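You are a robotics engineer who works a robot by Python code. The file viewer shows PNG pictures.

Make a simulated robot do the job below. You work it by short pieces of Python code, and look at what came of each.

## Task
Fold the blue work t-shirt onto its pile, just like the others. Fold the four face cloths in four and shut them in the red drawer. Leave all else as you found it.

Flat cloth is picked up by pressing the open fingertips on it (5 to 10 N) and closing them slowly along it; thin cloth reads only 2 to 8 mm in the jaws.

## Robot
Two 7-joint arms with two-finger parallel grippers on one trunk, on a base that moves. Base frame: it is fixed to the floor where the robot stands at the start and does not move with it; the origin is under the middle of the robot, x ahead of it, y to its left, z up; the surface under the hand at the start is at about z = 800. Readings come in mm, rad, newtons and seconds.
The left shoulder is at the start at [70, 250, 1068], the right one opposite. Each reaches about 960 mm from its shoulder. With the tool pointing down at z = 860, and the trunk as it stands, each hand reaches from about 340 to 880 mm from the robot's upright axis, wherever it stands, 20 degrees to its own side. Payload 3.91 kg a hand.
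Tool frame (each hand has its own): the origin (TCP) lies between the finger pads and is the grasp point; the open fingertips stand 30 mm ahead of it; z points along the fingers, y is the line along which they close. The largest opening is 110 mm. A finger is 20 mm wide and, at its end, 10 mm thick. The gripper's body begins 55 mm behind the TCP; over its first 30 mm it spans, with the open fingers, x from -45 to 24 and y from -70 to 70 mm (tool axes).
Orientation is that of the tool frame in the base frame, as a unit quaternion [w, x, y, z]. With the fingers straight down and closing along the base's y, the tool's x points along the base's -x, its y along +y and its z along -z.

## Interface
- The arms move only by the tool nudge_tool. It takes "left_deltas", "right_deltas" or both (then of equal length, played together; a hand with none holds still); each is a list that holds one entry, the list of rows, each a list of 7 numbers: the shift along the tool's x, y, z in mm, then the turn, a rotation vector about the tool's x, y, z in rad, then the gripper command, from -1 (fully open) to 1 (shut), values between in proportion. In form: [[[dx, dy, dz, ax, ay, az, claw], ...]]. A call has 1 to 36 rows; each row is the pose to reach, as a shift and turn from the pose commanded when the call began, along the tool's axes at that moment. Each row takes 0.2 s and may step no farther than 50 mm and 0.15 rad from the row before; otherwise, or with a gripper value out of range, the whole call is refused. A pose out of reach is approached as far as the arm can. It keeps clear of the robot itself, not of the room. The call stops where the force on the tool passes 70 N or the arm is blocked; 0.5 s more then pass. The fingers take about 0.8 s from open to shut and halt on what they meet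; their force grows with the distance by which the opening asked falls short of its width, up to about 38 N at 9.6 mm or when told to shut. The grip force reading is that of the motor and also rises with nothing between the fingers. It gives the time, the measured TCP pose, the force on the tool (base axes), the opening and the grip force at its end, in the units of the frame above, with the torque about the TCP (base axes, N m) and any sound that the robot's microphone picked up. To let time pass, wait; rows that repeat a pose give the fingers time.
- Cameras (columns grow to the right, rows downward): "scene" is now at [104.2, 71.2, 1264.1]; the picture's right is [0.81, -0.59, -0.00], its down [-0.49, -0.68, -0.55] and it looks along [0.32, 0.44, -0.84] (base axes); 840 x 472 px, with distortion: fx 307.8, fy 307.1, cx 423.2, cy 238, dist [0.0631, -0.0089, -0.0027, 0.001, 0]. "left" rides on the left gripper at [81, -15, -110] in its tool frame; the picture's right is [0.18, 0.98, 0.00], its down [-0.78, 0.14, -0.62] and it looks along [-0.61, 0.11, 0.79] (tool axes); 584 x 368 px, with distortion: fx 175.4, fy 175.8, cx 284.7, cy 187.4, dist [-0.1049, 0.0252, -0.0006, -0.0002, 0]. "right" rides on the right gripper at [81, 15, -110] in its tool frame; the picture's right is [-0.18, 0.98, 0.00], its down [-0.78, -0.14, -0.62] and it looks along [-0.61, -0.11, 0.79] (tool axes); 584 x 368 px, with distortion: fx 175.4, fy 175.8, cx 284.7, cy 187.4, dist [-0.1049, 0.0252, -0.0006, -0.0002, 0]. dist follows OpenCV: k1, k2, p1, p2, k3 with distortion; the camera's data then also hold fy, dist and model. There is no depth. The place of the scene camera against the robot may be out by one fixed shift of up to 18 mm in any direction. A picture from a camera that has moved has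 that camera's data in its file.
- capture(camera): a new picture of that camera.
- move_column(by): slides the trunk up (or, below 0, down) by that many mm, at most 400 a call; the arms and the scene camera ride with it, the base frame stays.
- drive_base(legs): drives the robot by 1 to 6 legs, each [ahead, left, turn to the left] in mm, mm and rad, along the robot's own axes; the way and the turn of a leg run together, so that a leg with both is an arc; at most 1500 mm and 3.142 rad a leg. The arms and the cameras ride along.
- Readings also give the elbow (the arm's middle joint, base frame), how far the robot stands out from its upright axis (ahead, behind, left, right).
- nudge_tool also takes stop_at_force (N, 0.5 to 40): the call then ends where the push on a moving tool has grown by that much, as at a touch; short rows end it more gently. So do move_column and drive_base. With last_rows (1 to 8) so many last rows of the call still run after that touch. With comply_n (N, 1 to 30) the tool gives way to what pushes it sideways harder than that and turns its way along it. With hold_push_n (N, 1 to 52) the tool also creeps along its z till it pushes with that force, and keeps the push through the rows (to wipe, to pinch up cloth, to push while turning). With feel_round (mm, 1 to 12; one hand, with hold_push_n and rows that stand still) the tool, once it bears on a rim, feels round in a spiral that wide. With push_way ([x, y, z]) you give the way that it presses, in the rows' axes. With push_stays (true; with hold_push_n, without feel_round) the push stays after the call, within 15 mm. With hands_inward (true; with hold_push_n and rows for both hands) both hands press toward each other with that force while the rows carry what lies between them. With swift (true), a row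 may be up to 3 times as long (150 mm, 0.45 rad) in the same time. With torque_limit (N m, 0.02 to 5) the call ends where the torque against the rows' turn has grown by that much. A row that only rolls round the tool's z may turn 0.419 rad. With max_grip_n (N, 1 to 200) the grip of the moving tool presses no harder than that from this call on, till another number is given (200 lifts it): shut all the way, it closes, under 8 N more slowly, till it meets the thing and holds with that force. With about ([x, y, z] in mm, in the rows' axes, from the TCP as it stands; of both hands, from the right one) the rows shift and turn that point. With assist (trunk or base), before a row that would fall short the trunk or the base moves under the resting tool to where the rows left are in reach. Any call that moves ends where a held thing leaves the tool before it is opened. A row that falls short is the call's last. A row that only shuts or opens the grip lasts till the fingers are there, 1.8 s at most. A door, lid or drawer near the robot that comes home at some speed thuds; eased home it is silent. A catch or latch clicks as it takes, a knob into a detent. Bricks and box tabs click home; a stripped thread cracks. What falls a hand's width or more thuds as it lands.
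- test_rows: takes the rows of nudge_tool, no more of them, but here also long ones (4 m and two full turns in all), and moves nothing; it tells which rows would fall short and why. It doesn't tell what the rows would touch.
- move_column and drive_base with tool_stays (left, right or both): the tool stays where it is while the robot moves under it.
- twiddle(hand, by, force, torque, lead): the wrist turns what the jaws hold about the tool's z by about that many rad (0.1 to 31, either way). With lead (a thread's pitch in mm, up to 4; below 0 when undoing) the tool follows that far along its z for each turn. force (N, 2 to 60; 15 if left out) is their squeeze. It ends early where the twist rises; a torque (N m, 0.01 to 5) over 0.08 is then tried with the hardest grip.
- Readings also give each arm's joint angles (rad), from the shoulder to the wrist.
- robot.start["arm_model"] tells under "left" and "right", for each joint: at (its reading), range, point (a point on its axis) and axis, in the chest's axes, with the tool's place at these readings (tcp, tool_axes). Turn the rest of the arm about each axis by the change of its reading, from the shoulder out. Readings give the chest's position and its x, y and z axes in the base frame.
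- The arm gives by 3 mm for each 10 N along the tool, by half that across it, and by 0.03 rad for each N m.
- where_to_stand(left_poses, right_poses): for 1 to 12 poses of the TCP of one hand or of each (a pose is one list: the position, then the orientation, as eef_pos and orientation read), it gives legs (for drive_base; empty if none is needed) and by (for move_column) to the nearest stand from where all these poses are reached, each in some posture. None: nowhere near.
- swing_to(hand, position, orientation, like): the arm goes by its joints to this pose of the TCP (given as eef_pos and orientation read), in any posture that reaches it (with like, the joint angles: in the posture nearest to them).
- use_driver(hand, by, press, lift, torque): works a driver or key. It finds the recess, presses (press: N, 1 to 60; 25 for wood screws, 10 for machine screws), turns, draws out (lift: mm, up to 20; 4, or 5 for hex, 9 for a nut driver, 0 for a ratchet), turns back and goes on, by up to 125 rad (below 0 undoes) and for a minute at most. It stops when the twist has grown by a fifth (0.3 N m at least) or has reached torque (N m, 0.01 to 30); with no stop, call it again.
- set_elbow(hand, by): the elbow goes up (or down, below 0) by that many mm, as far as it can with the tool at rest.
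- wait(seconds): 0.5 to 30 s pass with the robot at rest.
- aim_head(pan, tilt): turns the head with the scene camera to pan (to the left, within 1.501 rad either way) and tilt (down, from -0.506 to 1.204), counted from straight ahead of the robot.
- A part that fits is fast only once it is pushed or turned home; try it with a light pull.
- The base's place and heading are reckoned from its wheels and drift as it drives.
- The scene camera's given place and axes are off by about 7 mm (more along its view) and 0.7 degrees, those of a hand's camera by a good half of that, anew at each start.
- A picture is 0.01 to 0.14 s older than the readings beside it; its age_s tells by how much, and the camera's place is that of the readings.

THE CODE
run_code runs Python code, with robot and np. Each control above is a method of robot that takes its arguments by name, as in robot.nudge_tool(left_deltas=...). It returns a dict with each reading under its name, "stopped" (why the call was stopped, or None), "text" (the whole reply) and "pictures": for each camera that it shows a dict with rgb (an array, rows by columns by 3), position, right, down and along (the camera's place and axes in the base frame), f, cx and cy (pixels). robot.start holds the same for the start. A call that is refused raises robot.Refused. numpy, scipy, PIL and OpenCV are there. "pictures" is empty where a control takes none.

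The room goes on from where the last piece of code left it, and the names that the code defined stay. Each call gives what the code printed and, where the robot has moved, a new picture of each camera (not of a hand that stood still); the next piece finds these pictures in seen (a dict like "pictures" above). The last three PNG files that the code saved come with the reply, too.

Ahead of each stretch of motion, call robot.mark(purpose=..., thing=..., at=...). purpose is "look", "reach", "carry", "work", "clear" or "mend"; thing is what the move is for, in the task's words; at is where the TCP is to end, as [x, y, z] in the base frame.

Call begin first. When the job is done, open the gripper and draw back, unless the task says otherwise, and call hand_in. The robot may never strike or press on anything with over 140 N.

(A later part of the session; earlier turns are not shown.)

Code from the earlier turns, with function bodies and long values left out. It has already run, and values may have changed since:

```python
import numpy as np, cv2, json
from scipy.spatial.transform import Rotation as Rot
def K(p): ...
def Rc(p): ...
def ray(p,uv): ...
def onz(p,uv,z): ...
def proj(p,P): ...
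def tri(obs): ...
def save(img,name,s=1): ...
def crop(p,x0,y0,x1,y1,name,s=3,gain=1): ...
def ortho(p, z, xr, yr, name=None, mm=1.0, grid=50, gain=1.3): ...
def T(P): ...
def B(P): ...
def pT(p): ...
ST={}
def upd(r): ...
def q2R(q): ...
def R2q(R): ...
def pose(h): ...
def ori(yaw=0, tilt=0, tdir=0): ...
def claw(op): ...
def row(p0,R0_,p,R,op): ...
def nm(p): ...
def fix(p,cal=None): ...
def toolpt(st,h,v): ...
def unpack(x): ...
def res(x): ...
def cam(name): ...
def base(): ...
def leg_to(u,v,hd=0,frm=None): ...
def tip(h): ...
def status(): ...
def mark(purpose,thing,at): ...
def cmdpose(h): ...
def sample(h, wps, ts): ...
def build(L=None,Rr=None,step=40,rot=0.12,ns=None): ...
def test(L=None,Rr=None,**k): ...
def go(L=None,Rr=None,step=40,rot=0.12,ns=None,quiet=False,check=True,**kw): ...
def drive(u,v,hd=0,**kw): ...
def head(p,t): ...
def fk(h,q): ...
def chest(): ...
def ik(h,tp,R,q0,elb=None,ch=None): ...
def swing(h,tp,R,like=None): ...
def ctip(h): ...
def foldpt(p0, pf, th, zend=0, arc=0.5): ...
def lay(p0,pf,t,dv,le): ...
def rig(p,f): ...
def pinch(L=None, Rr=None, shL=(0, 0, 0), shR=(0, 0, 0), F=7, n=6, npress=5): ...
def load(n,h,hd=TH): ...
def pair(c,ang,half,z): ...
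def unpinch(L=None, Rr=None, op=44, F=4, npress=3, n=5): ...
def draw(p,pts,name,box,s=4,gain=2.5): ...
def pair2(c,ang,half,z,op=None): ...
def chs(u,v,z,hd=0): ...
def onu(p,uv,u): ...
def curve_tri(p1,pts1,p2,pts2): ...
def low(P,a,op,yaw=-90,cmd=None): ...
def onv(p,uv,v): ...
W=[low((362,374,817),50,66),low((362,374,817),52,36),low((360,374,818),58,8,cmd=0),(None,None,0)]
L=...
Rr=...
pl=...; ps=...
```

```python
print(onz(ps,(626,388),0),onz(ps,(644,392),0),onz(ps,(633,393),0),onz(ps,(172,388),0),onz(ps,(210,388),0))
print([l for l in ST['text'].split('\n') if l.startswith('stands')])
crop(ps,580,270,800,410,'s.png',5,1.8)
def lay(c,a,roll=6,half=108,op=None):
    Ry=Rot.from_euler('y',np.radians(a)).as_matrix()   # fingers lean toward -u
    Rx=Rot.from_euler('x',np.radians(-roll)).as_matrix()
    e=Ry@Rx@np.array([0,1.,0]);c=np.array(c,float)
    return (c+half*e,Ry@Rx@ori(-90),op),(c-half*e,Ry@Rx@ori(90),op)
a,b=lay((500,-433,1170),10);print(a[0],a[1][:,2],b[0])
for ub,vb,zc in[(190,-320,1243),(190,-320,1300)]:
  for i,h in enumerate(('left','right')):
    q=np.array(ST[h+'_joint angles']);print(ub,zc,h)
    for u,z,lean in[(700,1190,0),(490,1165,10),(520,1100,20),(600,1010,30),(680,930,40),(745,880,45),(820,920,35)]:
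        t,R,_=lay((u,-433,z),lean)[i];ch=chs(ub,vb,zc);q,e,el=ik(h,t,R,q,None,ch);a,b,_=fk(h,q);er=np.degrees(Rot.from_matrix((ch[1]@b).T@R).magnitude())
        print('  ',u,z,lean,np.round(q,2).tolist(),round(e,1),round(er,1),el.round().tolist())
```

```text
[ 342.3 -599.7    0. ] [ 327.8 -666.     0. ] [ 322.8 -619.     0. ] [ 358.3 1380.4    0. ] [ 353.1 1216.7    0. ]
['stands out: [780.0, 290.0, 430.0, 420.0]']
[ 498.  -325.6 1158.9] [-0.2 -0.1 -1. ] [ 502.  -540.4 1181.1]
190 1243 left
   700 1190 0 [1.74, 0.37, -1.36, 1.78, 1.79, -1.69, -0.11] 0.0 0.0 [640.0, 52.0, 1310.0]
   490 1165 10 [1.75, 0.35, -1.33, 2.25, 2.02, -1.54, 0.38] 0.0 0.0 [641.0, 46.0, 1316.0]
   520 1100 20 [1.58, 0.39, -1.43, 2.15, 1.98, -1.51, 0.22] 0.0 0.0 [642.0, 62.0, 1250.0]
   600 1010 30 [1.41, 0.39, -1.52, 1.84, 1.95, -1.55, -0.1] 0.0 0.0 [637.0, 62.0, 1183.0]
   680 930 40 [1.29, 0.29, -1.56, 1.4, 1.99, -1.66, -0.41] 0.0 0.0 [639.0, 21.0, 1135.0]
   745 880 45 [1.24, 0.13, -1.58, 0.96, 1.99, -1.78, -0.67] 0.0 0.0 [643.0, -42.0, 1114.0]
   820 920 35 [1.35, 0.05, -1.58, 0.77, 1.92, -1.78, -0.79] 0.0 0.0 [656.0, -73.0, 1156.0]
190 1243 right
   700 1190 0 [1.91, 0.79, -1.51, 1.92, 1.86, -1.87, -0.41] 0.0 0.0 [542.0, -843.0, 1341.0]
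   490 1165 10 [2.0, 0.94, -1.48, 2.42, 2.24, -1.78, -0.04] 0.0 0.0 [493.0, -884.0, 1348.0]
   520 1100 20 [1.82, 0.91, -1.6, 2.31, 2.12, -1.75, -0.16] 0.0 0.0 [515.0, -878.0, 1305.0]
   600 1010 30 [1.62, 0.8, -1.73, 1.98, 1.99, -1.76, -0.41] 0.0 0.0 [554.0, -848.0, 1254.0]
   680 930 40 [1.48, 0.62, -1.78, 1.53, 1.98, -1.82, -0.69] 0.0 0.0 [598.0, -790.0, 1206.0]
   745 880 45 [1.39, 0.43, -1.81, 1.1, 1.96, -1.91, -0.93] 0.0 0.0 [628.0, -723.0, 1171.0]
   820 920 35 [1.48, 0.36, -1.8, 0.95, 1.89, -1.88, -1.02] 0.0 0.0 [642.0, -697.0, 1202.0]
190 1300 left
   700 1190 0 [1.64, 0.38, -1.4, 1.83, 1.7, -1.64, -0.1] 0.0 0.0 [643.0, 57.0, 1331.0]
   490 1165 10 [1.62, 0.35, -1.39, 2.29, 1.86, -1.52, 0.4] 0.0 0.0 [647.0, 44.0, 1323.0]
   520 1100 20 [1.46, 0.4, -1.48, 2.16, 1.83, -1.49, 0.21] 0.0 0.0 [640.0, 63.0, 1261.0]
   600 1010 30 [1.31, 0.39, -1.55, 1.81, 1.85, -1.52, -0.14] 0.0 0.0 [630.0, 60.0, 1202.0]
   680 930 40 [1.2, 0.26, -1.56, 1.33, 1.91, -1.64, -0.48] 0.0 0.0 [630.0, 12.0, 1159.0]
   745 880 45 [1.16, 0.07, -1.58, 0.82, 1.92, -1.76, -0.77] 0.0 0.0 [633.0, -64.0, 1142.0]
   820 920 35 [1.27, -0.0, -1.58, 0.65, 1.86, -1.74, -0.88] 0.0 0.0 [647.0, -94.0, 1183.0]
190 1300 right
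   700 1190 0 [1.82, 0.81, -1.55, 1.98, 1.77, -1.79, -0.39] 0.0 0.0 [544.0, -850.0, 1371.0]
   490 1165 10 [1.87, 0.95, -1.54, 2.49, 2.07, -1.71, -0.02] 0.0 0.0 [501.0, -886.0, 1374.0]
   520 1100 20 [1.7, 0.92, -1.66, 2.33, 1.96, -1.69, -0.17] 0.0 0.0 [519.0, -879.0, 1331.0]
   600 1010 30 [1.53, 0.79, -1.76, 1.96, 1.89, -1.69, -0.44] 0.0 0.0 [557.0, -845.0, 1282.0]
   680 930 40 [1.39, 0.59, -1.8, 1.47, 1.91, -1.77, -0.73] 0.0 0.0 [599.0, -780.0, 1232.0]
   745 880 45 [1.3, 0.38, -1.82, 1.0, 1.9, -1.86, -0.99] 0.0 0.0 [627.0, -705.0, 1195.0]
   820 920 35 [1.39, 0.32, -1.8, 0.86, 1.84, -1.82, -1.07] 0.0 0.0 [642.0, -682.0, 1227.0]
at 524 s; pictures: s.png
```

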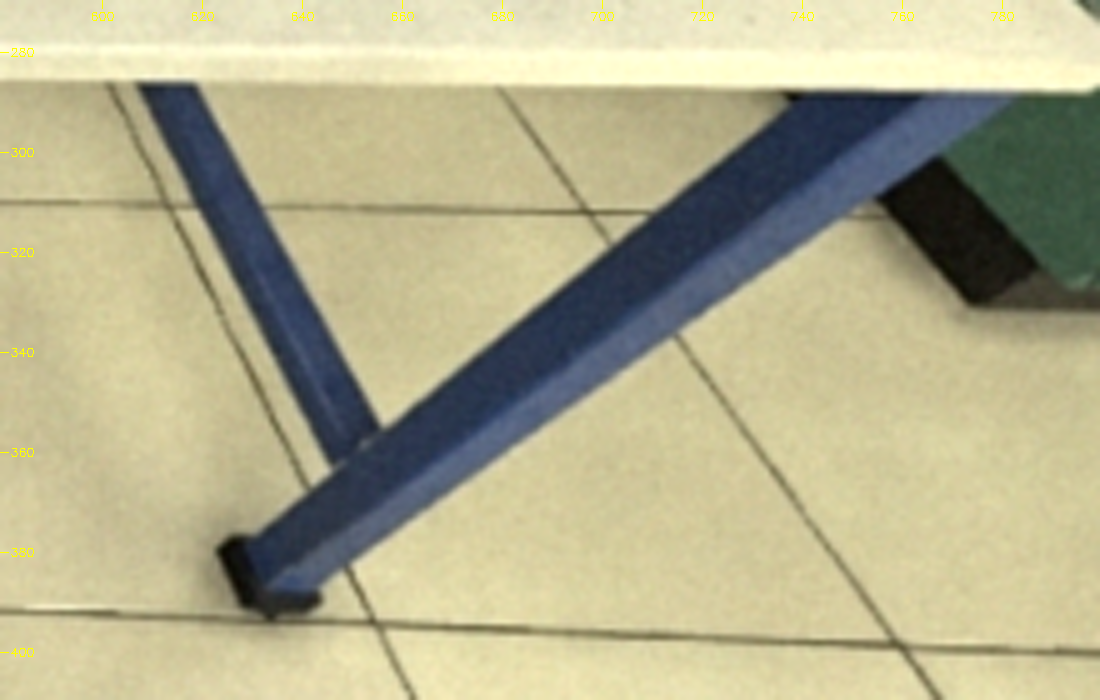

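```python
mark('carry','blue t-shirt',(505,-326,1200))
drive(100,262,0,tool_stays='both')
drive(185,-310,0)
a,b=lay((505,-433,1185),6)
if test([a],[b],ns=[8]):
    go([a],[b],ns=[8])
    pl=cam('left');pr=cam('right');ps=cam('scene')
    ortho(pl,862,(380,900),(-700,-180),'l.png',0.6,50,2.2);ortho(pr,862,(380,900),(-700,-180),'r.png',0.6,50,2.2)
```

```text
t 532.9 stopped None base [105.217, 259.287, -0.008] chest z 1242.5
left tip [ 425.   374.2 1190.5] z [-0.0, -0.0, -1.0] yaw -90 F [-0.2  0.3 -0.8] open 9.0 grip 37.1 elbow [ 495.9  730.9 1341. ] q [1.85, 0.64, -1.24, 2.38, 2.09, -1.73, 0.25]
right tip [ 422.8  156.8 1190.6] z [-0.0, 0.0, -1.0] yaw 90 F [ 0.3 -0.3  0.1] open 7.6 grip 28.6 elbow [ 485.  -206.1 1373.1] q [1.95, 0.61, -1.35, 2.35, 2.1, -1.65, 0.23]
t 536.5 stopped None base [178.342, -308.32, 0.0] chest z 1242.4
left tip [ 500.6 -190.2 1190.2] z [-0.0, -0.0, -1.0] yaw -90 F [-0.1  0.2 -0.6] open 9.0 grip 38.2 elbow [ 568.5  165.6 1341. ] q [1.85, 0.64, -1.24, 2.38, 2.09, -1.73, 0.24]
right tip [ 499.9 -407.6 1190.5] z [-0.0, -0.0, -1.0] yaw 90 F [ 0.6 -0.4  0.1] open 7.6 grip 29.2 elbow [ 564.4 -771.1 1373.1] q [1.95, 0.61, -1.35, 2.35, 2.1, -1.65, 0.23]
8 rows: every row is in reach
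t 539.7 stopped None base [178.396, -308.451, -0.002] chest z 1242.2
left tip [ 504.  -327.  1173.2] z [-0.1, -0.1, -0.99] yaw -90 F [-0.1  0.6 -0.6] open 9.0 grip 37.7 elbow [ 627.2   46.6 1335.9] q [1.8, 0.32, -1.32, 2.17, 2.0, -1.58, 0.35]
right tip [ 507.5 -541.4 1196.7] z [-0.1, -0.1, -0.99] yaw 90 F [ 0.1 -0.7 -0.4] open 7.6 grip 29.5 elbow [ 480.2 -875.5 1330. ] q [1.91, 0.96, -1.32, 2.37, 2.19, -1.89, -0.06]
["left joints allow a turn about the tool's z of: [3.491, -3.491]", "right joints allow a turn about the tool's z of: [3.491, -2.967]"]
at 540 s; pictures: scene, right, left, l.png, r.png
```

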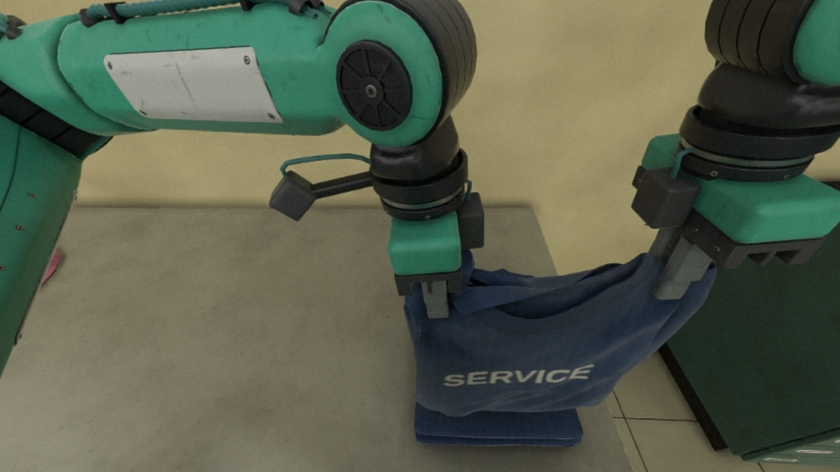

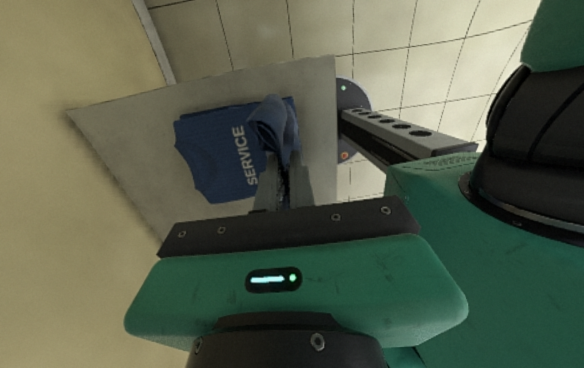

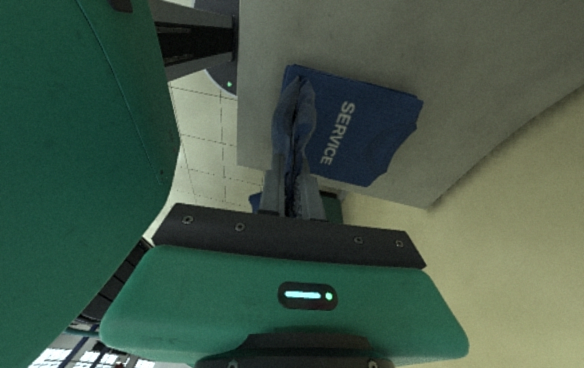

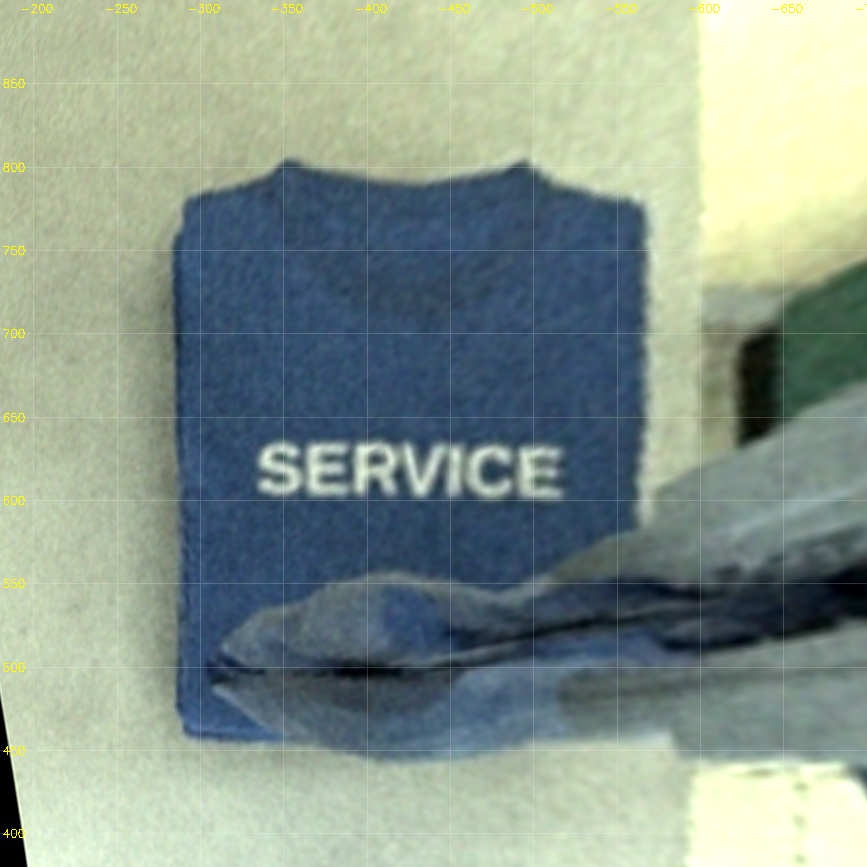

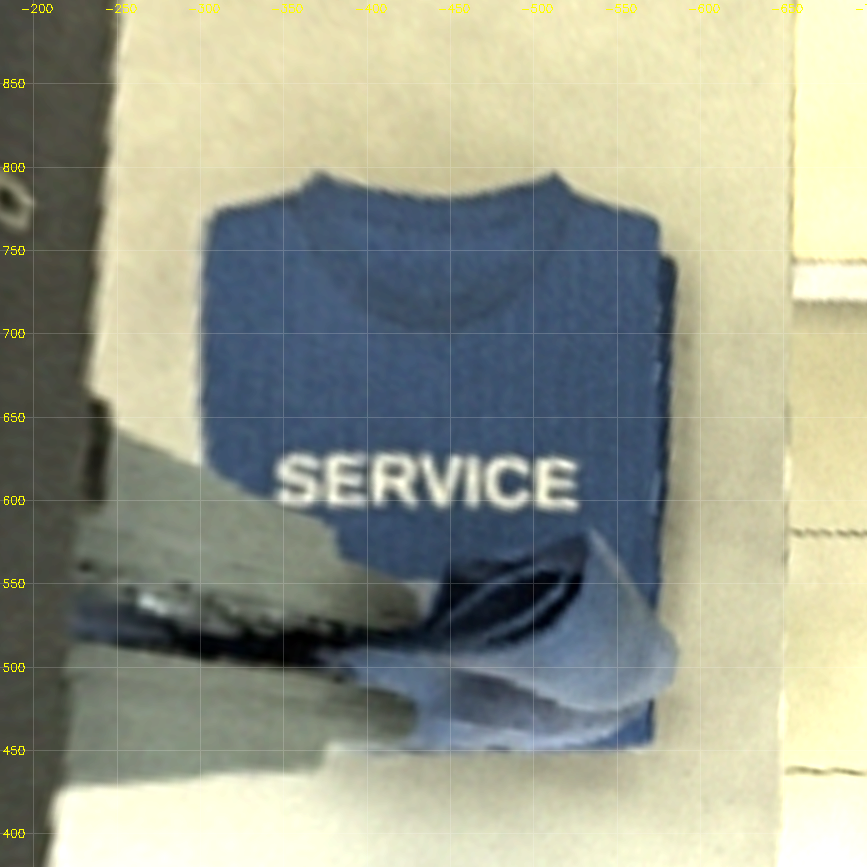

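```python
crop(ps,390,230,730,460,'s.png',4,1.8);crop(pl,240,40,360,180,'l.png',8,2.4);crop(pr,220,70,320,190,'r.png',8,2.4)
for uv in[(420,405),(455,416),(520,411),(600,404)]:print(uv,onu(ps,uv,497).round(),onu(ps,uv,480).round())
```

```text
(420, 405) [ 497. -305.  883.] [ 480. -307.  942.]
(455, 416) [ 497. -368.  820.] [ 480. -363.  885.]
(520, 411) [ 497. -479.  851.] [ 480. -462.  913.]
(600, 404) [ 497. -597.  894.] [ 480. -569.  952.]
at 540 s; pictures: s.png, l.png, r.png
```

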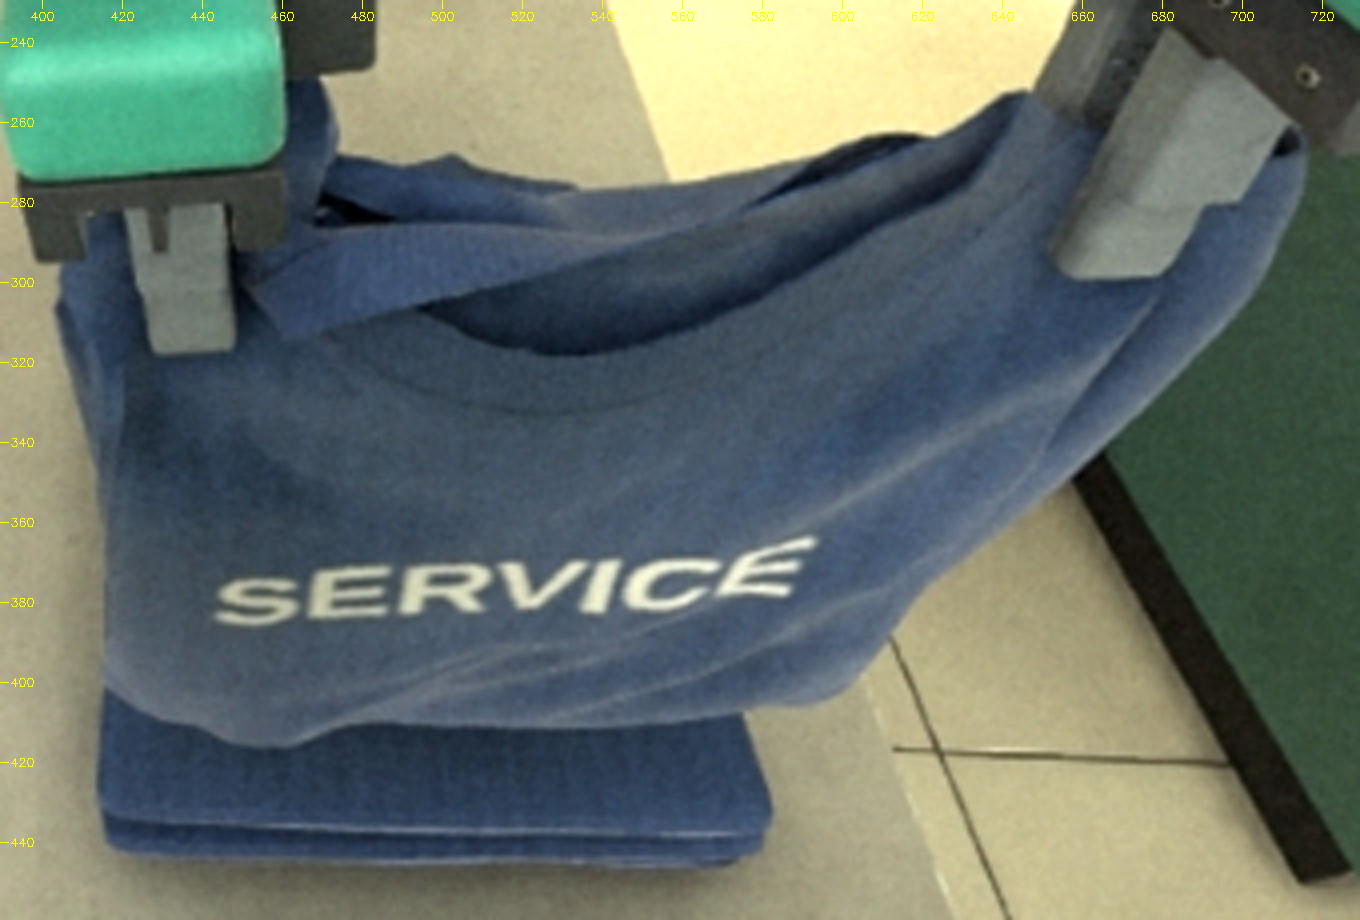

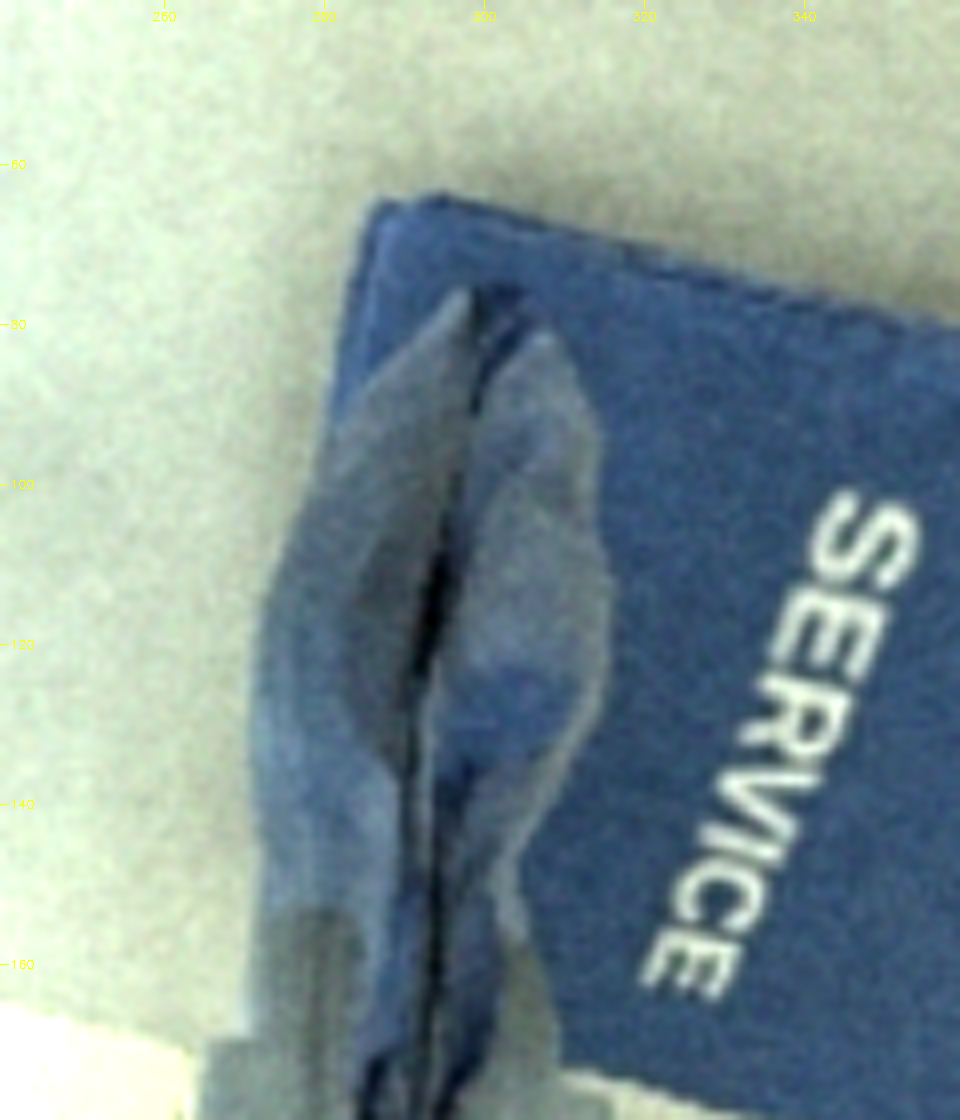

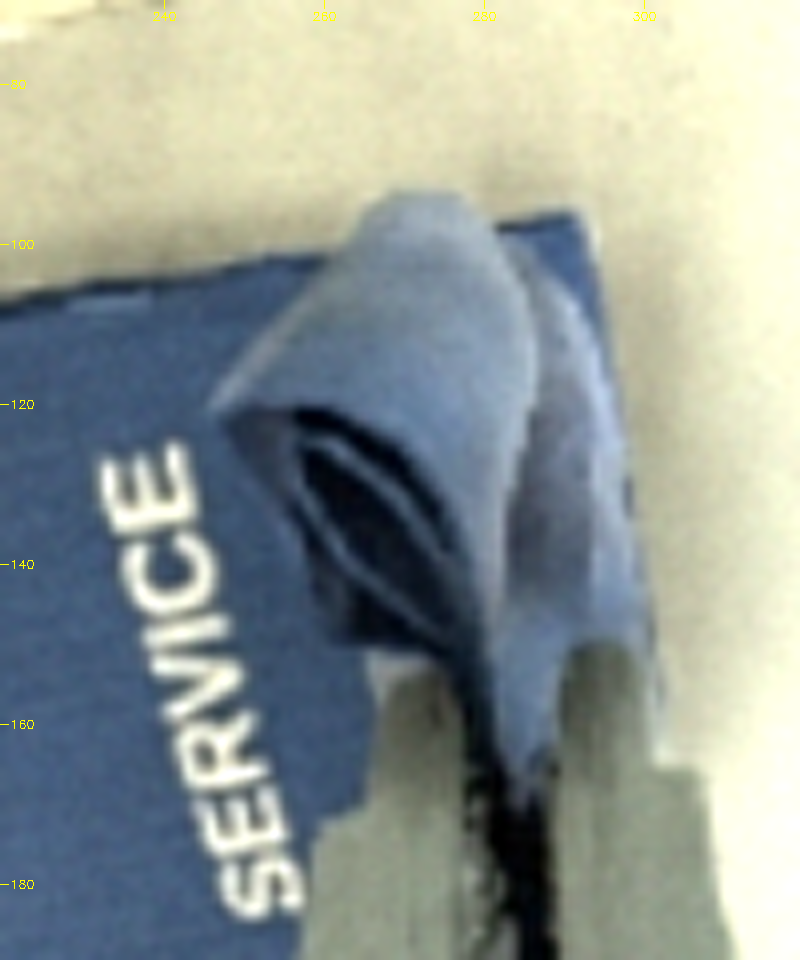

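```python
W=[lay((u,-432,z),a) for u,z,a in[(472,1165,12),(466,1140,13),(508,1118,17),(578,1068,26),(648,1000,36),(702,935,43),(728,900,46)]]
L=[w[0] for w in W];Rr=[w[1] for w in W];ns=[4,4,4,5,5,5,4]
if test(L,Rr,ns=ns):
    mark('carry','blue t-shirt',L[-1][0]-30*L[-1][1][:,2])
    go(L,Rr,ns=ns)
    pl=cam('left');pr=cam('right');ps=cam('scene')
    ortho(pl,875,(380,900),(-700,-180),'l.png',0.6,50,2.2);ortho(pr,875,(380,900),(-700,-180),'r.png',0.6,50,2.2);crop(ps,380,230,620,460,'s.png',5,1.8)
```

```text
31 rows: every row is in reach
t 547.3 stopped None base [178.396, -308.451, -0.002] chest z 1243.3
left tip [ 719.9 -325.6  891.9] z [-0.72, -0.11, -0.69] yaw -90 F [-0.6  0.7 -0.1] open 8.7 grip 37.5 elbow [ 632.3  -29.4 1120.1] q [1.26, 0.13, -1.55, 1.0, 2.02, -1.8, -0.61]
right tip [ 734.9 -541.2  907.2] z [-0.72, -0.11, -0.69] yaw 90 F [-0.9 -1.1  0.5] open 7.3 grip 29.0 elbow [ 613.2 -724.4 1201. ] q [1.47, 0.47, -1.91, 1.18, 2.05, -1.88, -0.92]
["left joints allow a turn about the tool's z of: [2.443, -3.84]", "right joints allow a turn about the tool's z of: [4.189, -2.094]"]
at 548 s; pictures: scene, right, left, l.png, r.png, s.png
```

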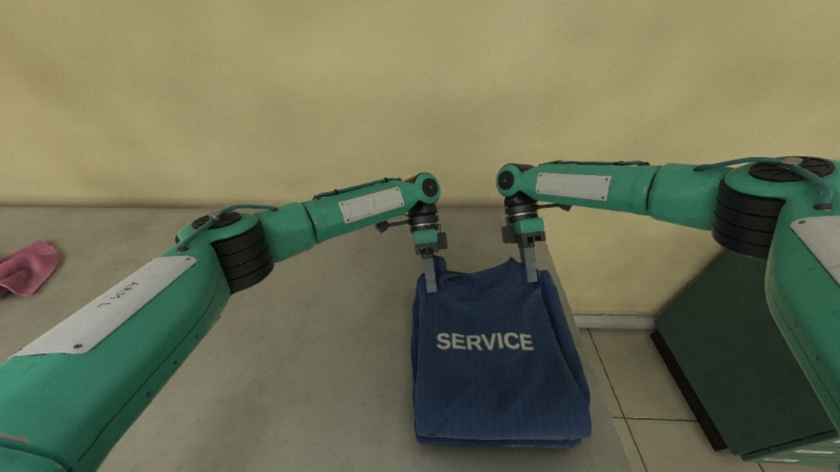

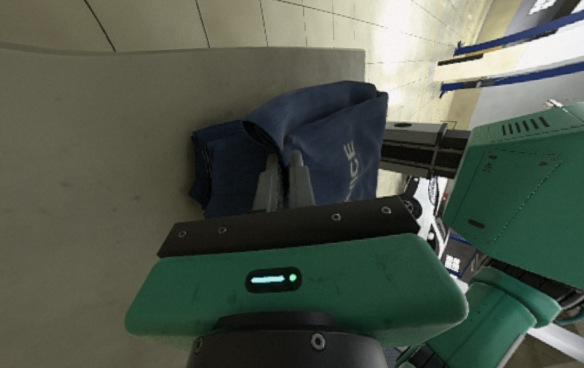

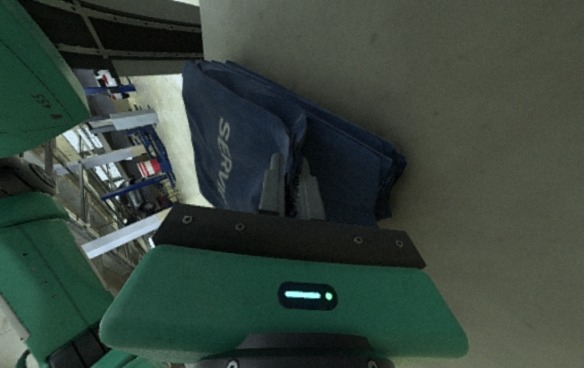

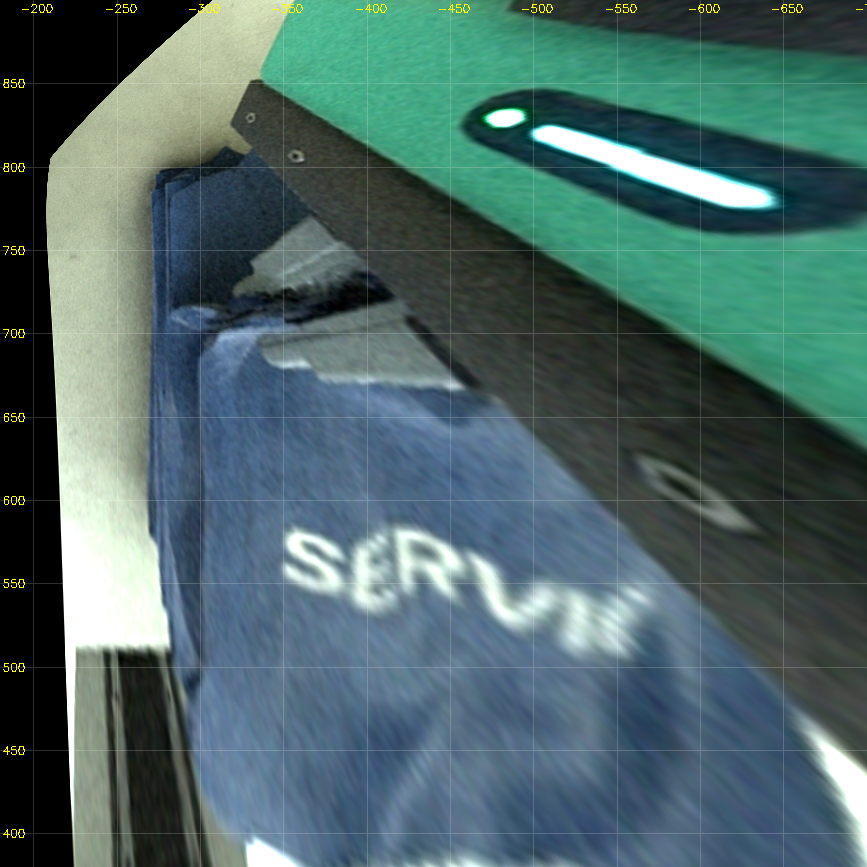

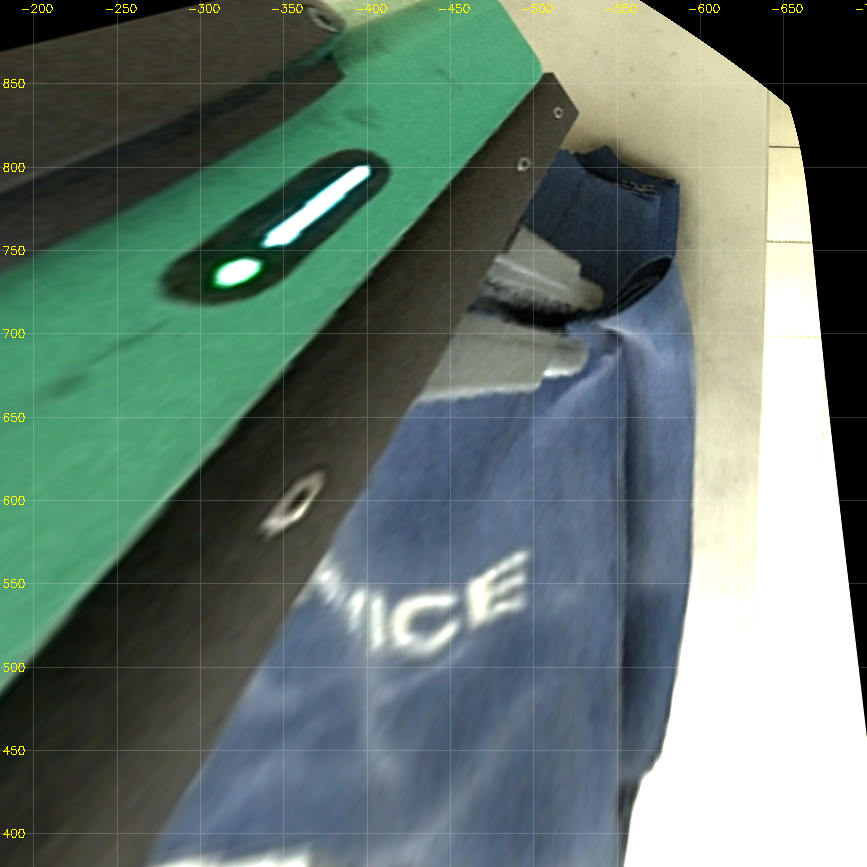

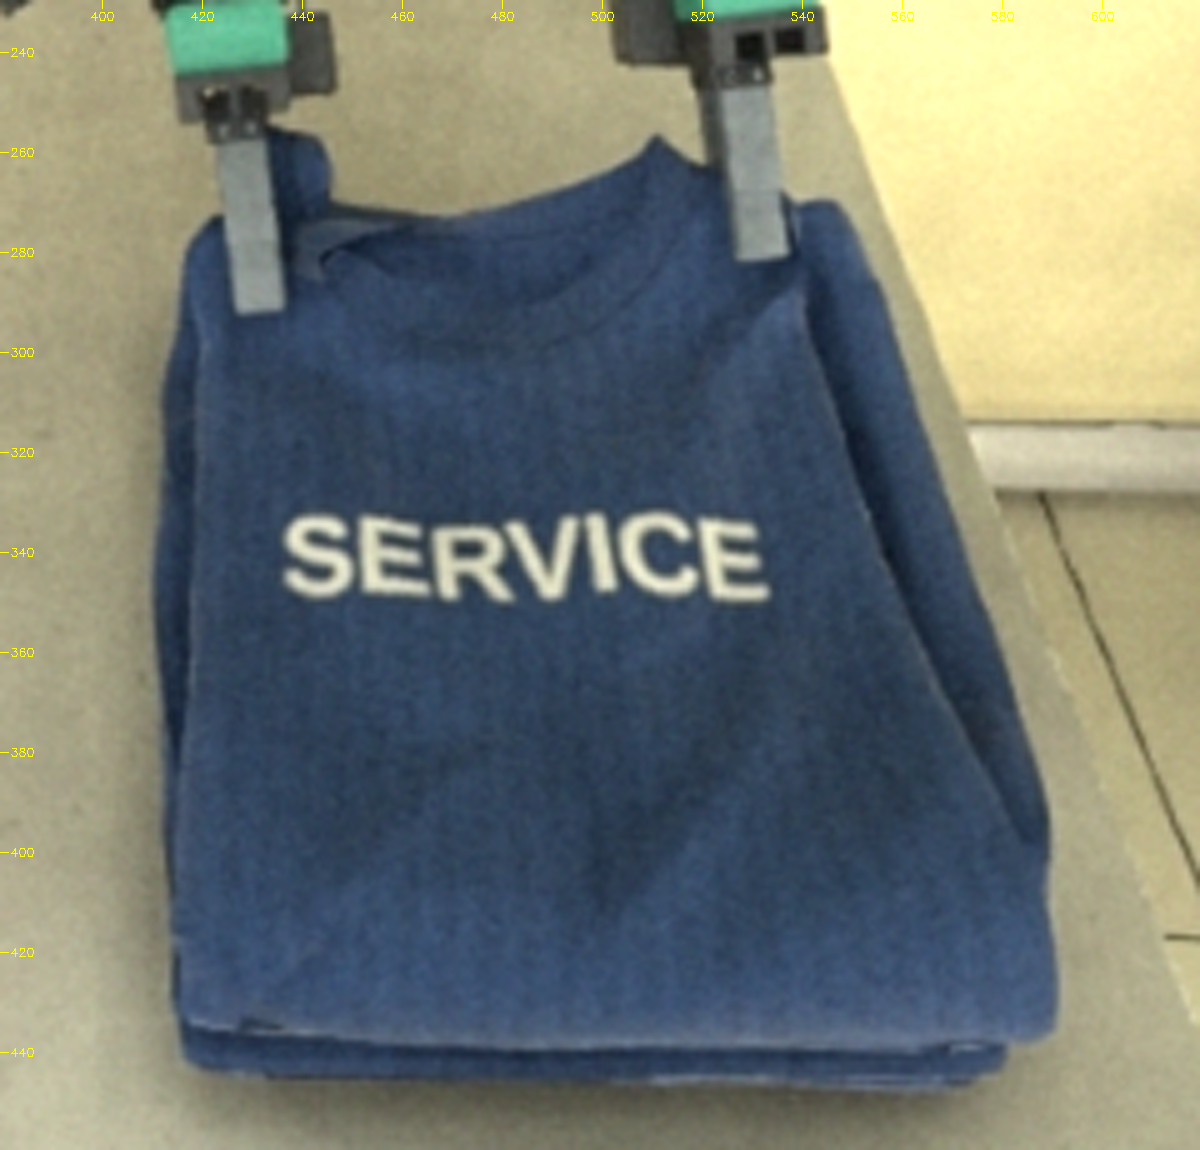

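```python
RL=pose('left')[1];RR_=pose('right')[1]
Ry=Rot.from_euler('y',np.radians(4)).as_matrix();RL=Ry@RL;RR_=Ry@RR_
a=np.array([731,-322,883.]);b=np.array([745,-536,886.])
n=np.array([-0.64,0,0.77])
mark('carry','blue t-shirt',a-30*RL[:,2])
go([(a,RL,0)],[(b,RR_,0)],ns=[4],quiet=True)
mark('clear','blue t-shirt',(850,-322,960))
L=[(a+10*n,RL,28),(a+10*n+(35,0,3),RL,30),(a+10*n+(75,0,16),ori(-90,40,180),30),(a+(90,0,70),ori(-90,25,180),30)]
Rr=[(b+10*n,RR_,28),(b+10*n+(35,0,3),RR_,30),(b+10*n+(70,0,16),ori(90,40,180),30),(b+(80,0,70),ori(90,25,180),30)]
if test(L,Rr,ns=[4,4,4,4]):
    go(L,Rr,ns=[4,4,4,4])
    pl=cam('left');pr=cam('right');ps=cam('scene')
    ortho(pl,882,(380,900),(-700,-180),'l.png',0.6,50,2.2);ortho(ps,882,(380,900),(-700,-180),'r.png',0.6,50,2.0);crop(ps,380,230,620,460,'s.png',5,1.8)
```

```text
16 rows: every row is in reach
t 554.8 stopped None base [178.396, -308.451, -0.002] chest z 1241.7
left tip [ 820.9 -321.4  953.8] z [-0.42, 0.0, -0.91] yaw -90 F [-0.4  0.8  0.1] open 31.1 grip 0.1 elbow [ 650.2  -58.6 1200. ] q [1.47, 0.05, -1.63, 0.89, 1.85, -1.75, -0.71]
right tip [ 825.1 -536.1  954.7] z [-0.43, -0.01, -0.9] yaw 90 F [ 0.3 -1.3  1.1] open 30.5 grip 0.0 elbow [ 613.2 -729.5 1247.9] q [1.6, 0.49, -1.88, 1.14, 1.97, -1.68, -0.96]
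["left joints allow a turn about the tool's z of: [2.269, -3.84]", "right joints allow a turn about the tool's z of: [4.189, -2.094]"]
at 555 s; pictures: scene, right, left, l.png, r.png, s.png
```

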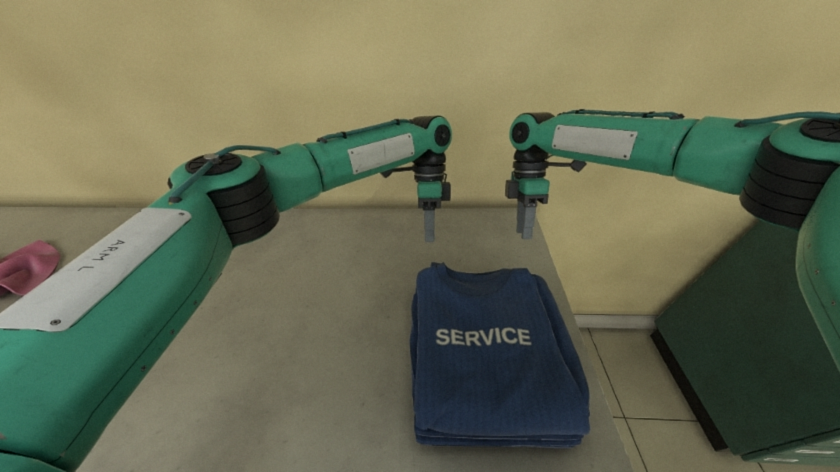

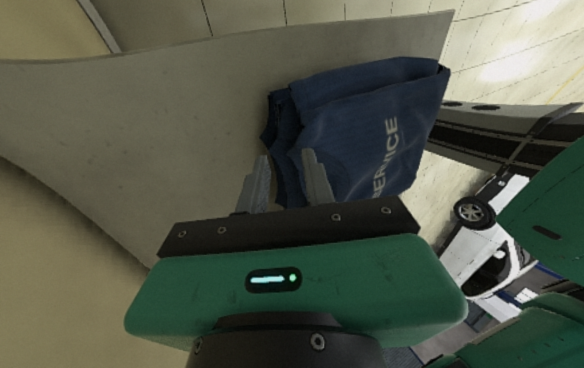

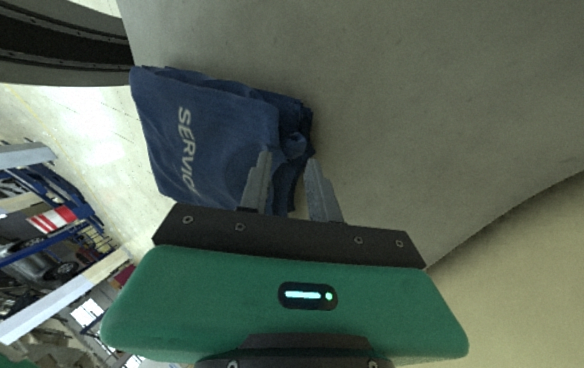

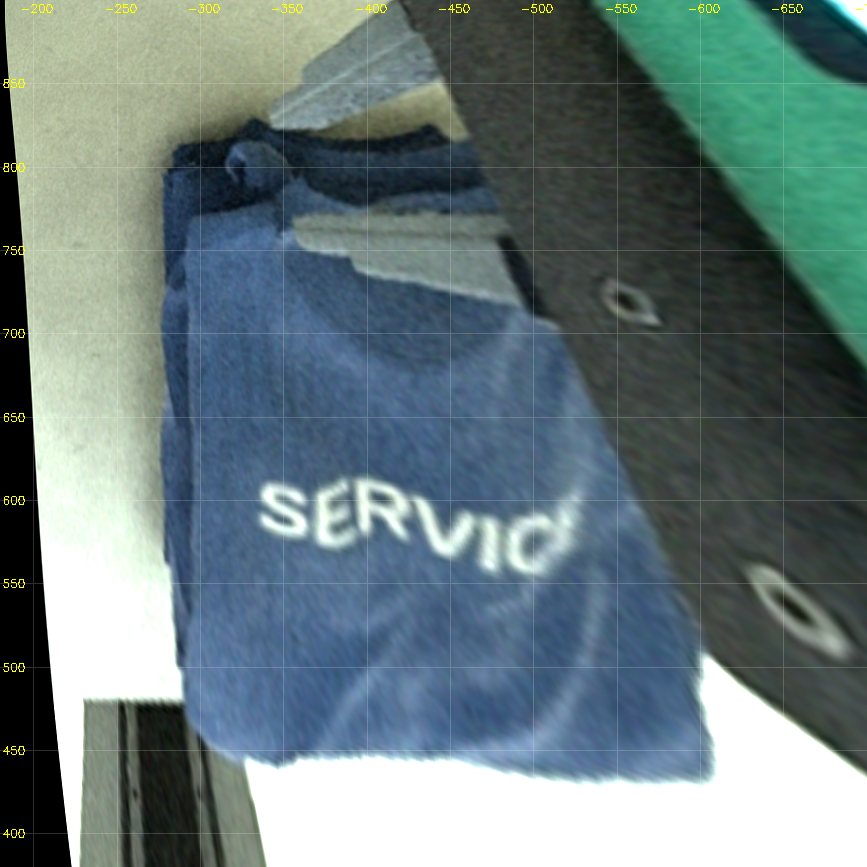

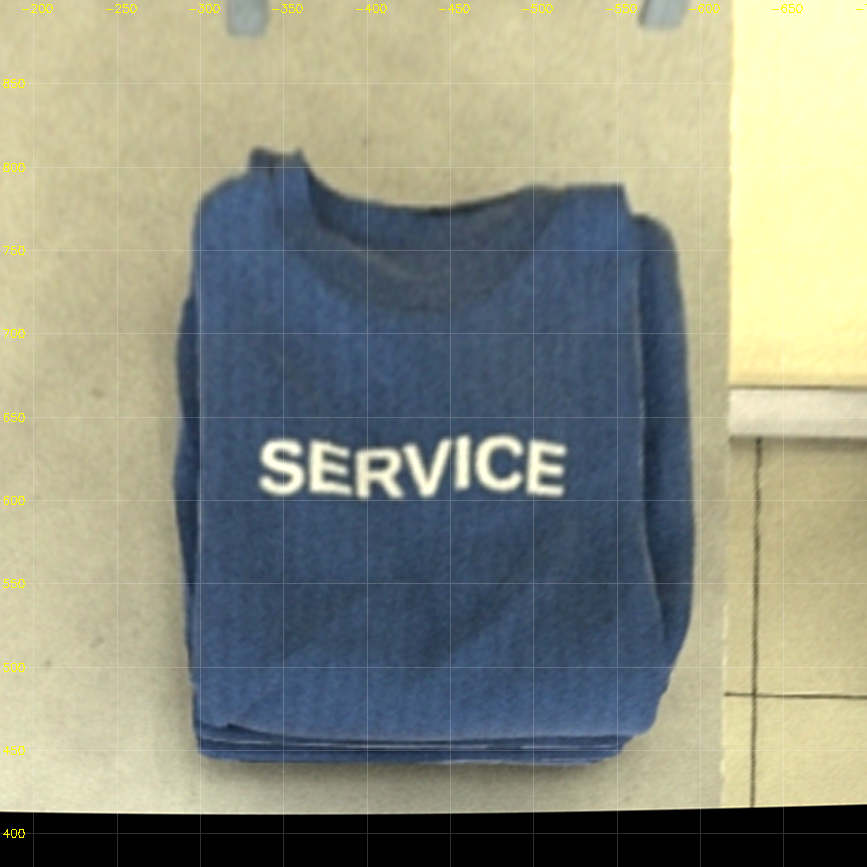

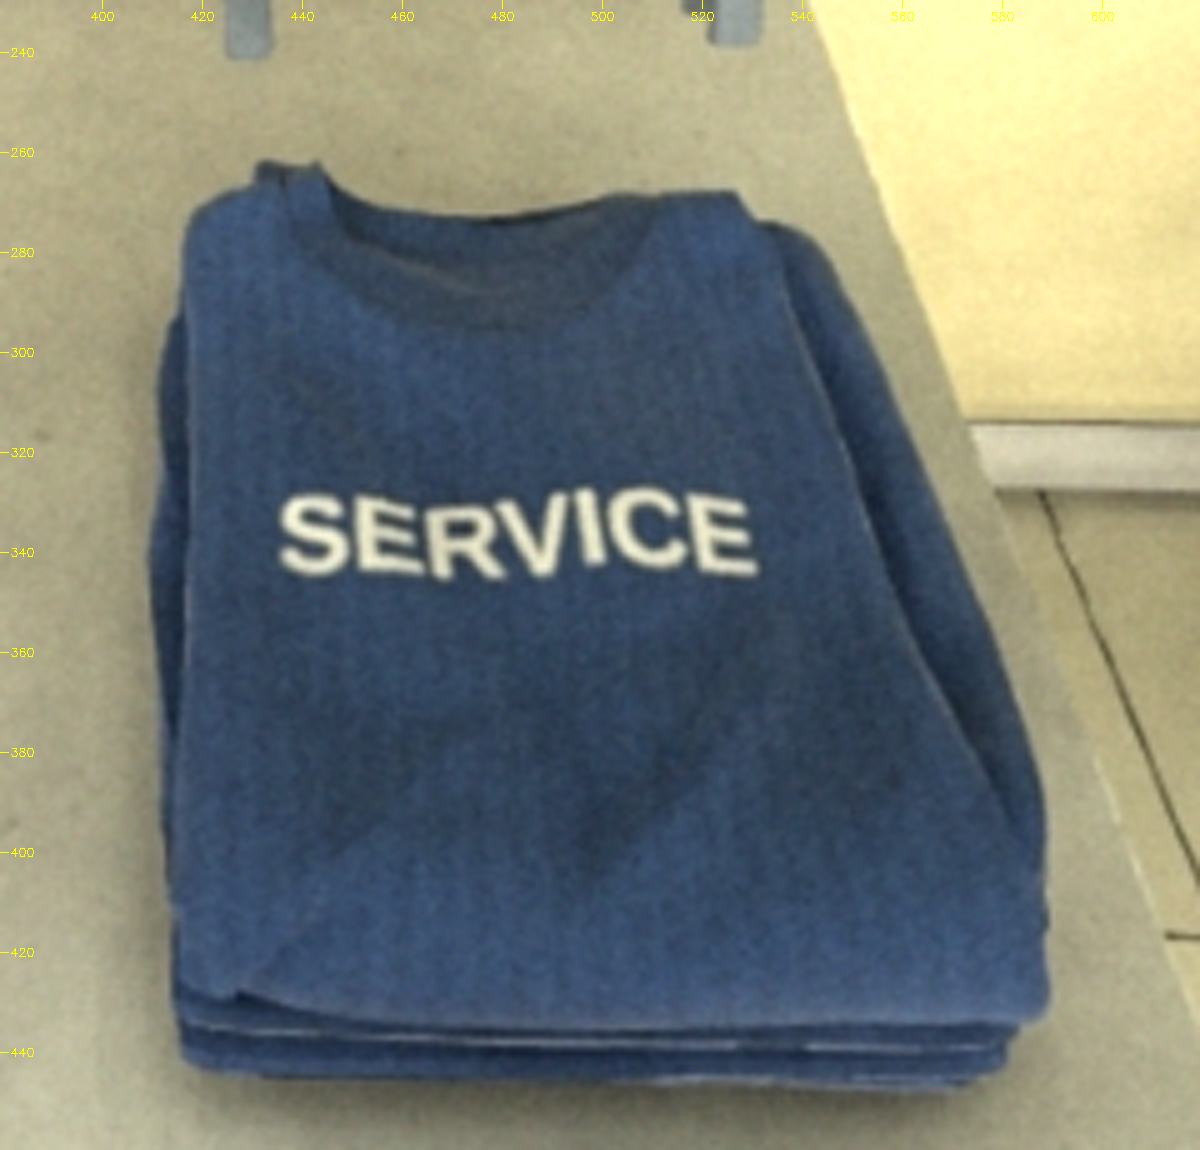

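```python
mark('clear','blue t-shirt',(640,-300,1090))
L=[((760,-310,1020),ori(-90,10,180),60),((640,-290,1060),ori(-90),80)]
Rr=[((765,-550,1020),ori(90,10,180),60),((640,-590,1060),ori(90),100)]
go(L,Rr,ns=[4,5])
pl=cam('left');pr=cam('right');ps=cam('scene')
ortho(pl,878,(400,880),(-680,-200),'l.png',0.5,50,2.2);ortho(pr,875,(400,880),(-680,-200),'r.png',0.5,50,2.2)
```

```text
t 557.2 stopped None base [178.396, -308.451, 0.0] chest z 1243.5
left tip [ 640.2 -289.  1058.4] z [0.0, -0.0, -1.0] yaw -90 F [-0.3  0.8  0.2] open 80.4 grip 0.0 elbow [ 623.9   82.7 1289.9] q [1.7, 0.42, -1.6, 2.01, 1.68, -1.53, 0.03]
right tip [ 640.2 -589.6 1059.1] z [0.01, 0.0, -1.0] yaw 90 F [ 0.7 -0.8  0.5] open 99.7 grip 0.1 elbow [ 441.8 -904.9 1310.1] q [1.93, 1.09, -1.88, 2.2, 1.7, -1.48, -0.49]
["left joints allow a turn about the tool's z of: [2.967, -2.967]", "right joints allow a turn about the tool's z of: [3.491, -2.443]"]
at 557 s; pictures: scene, right, left, l.png, r.png
```

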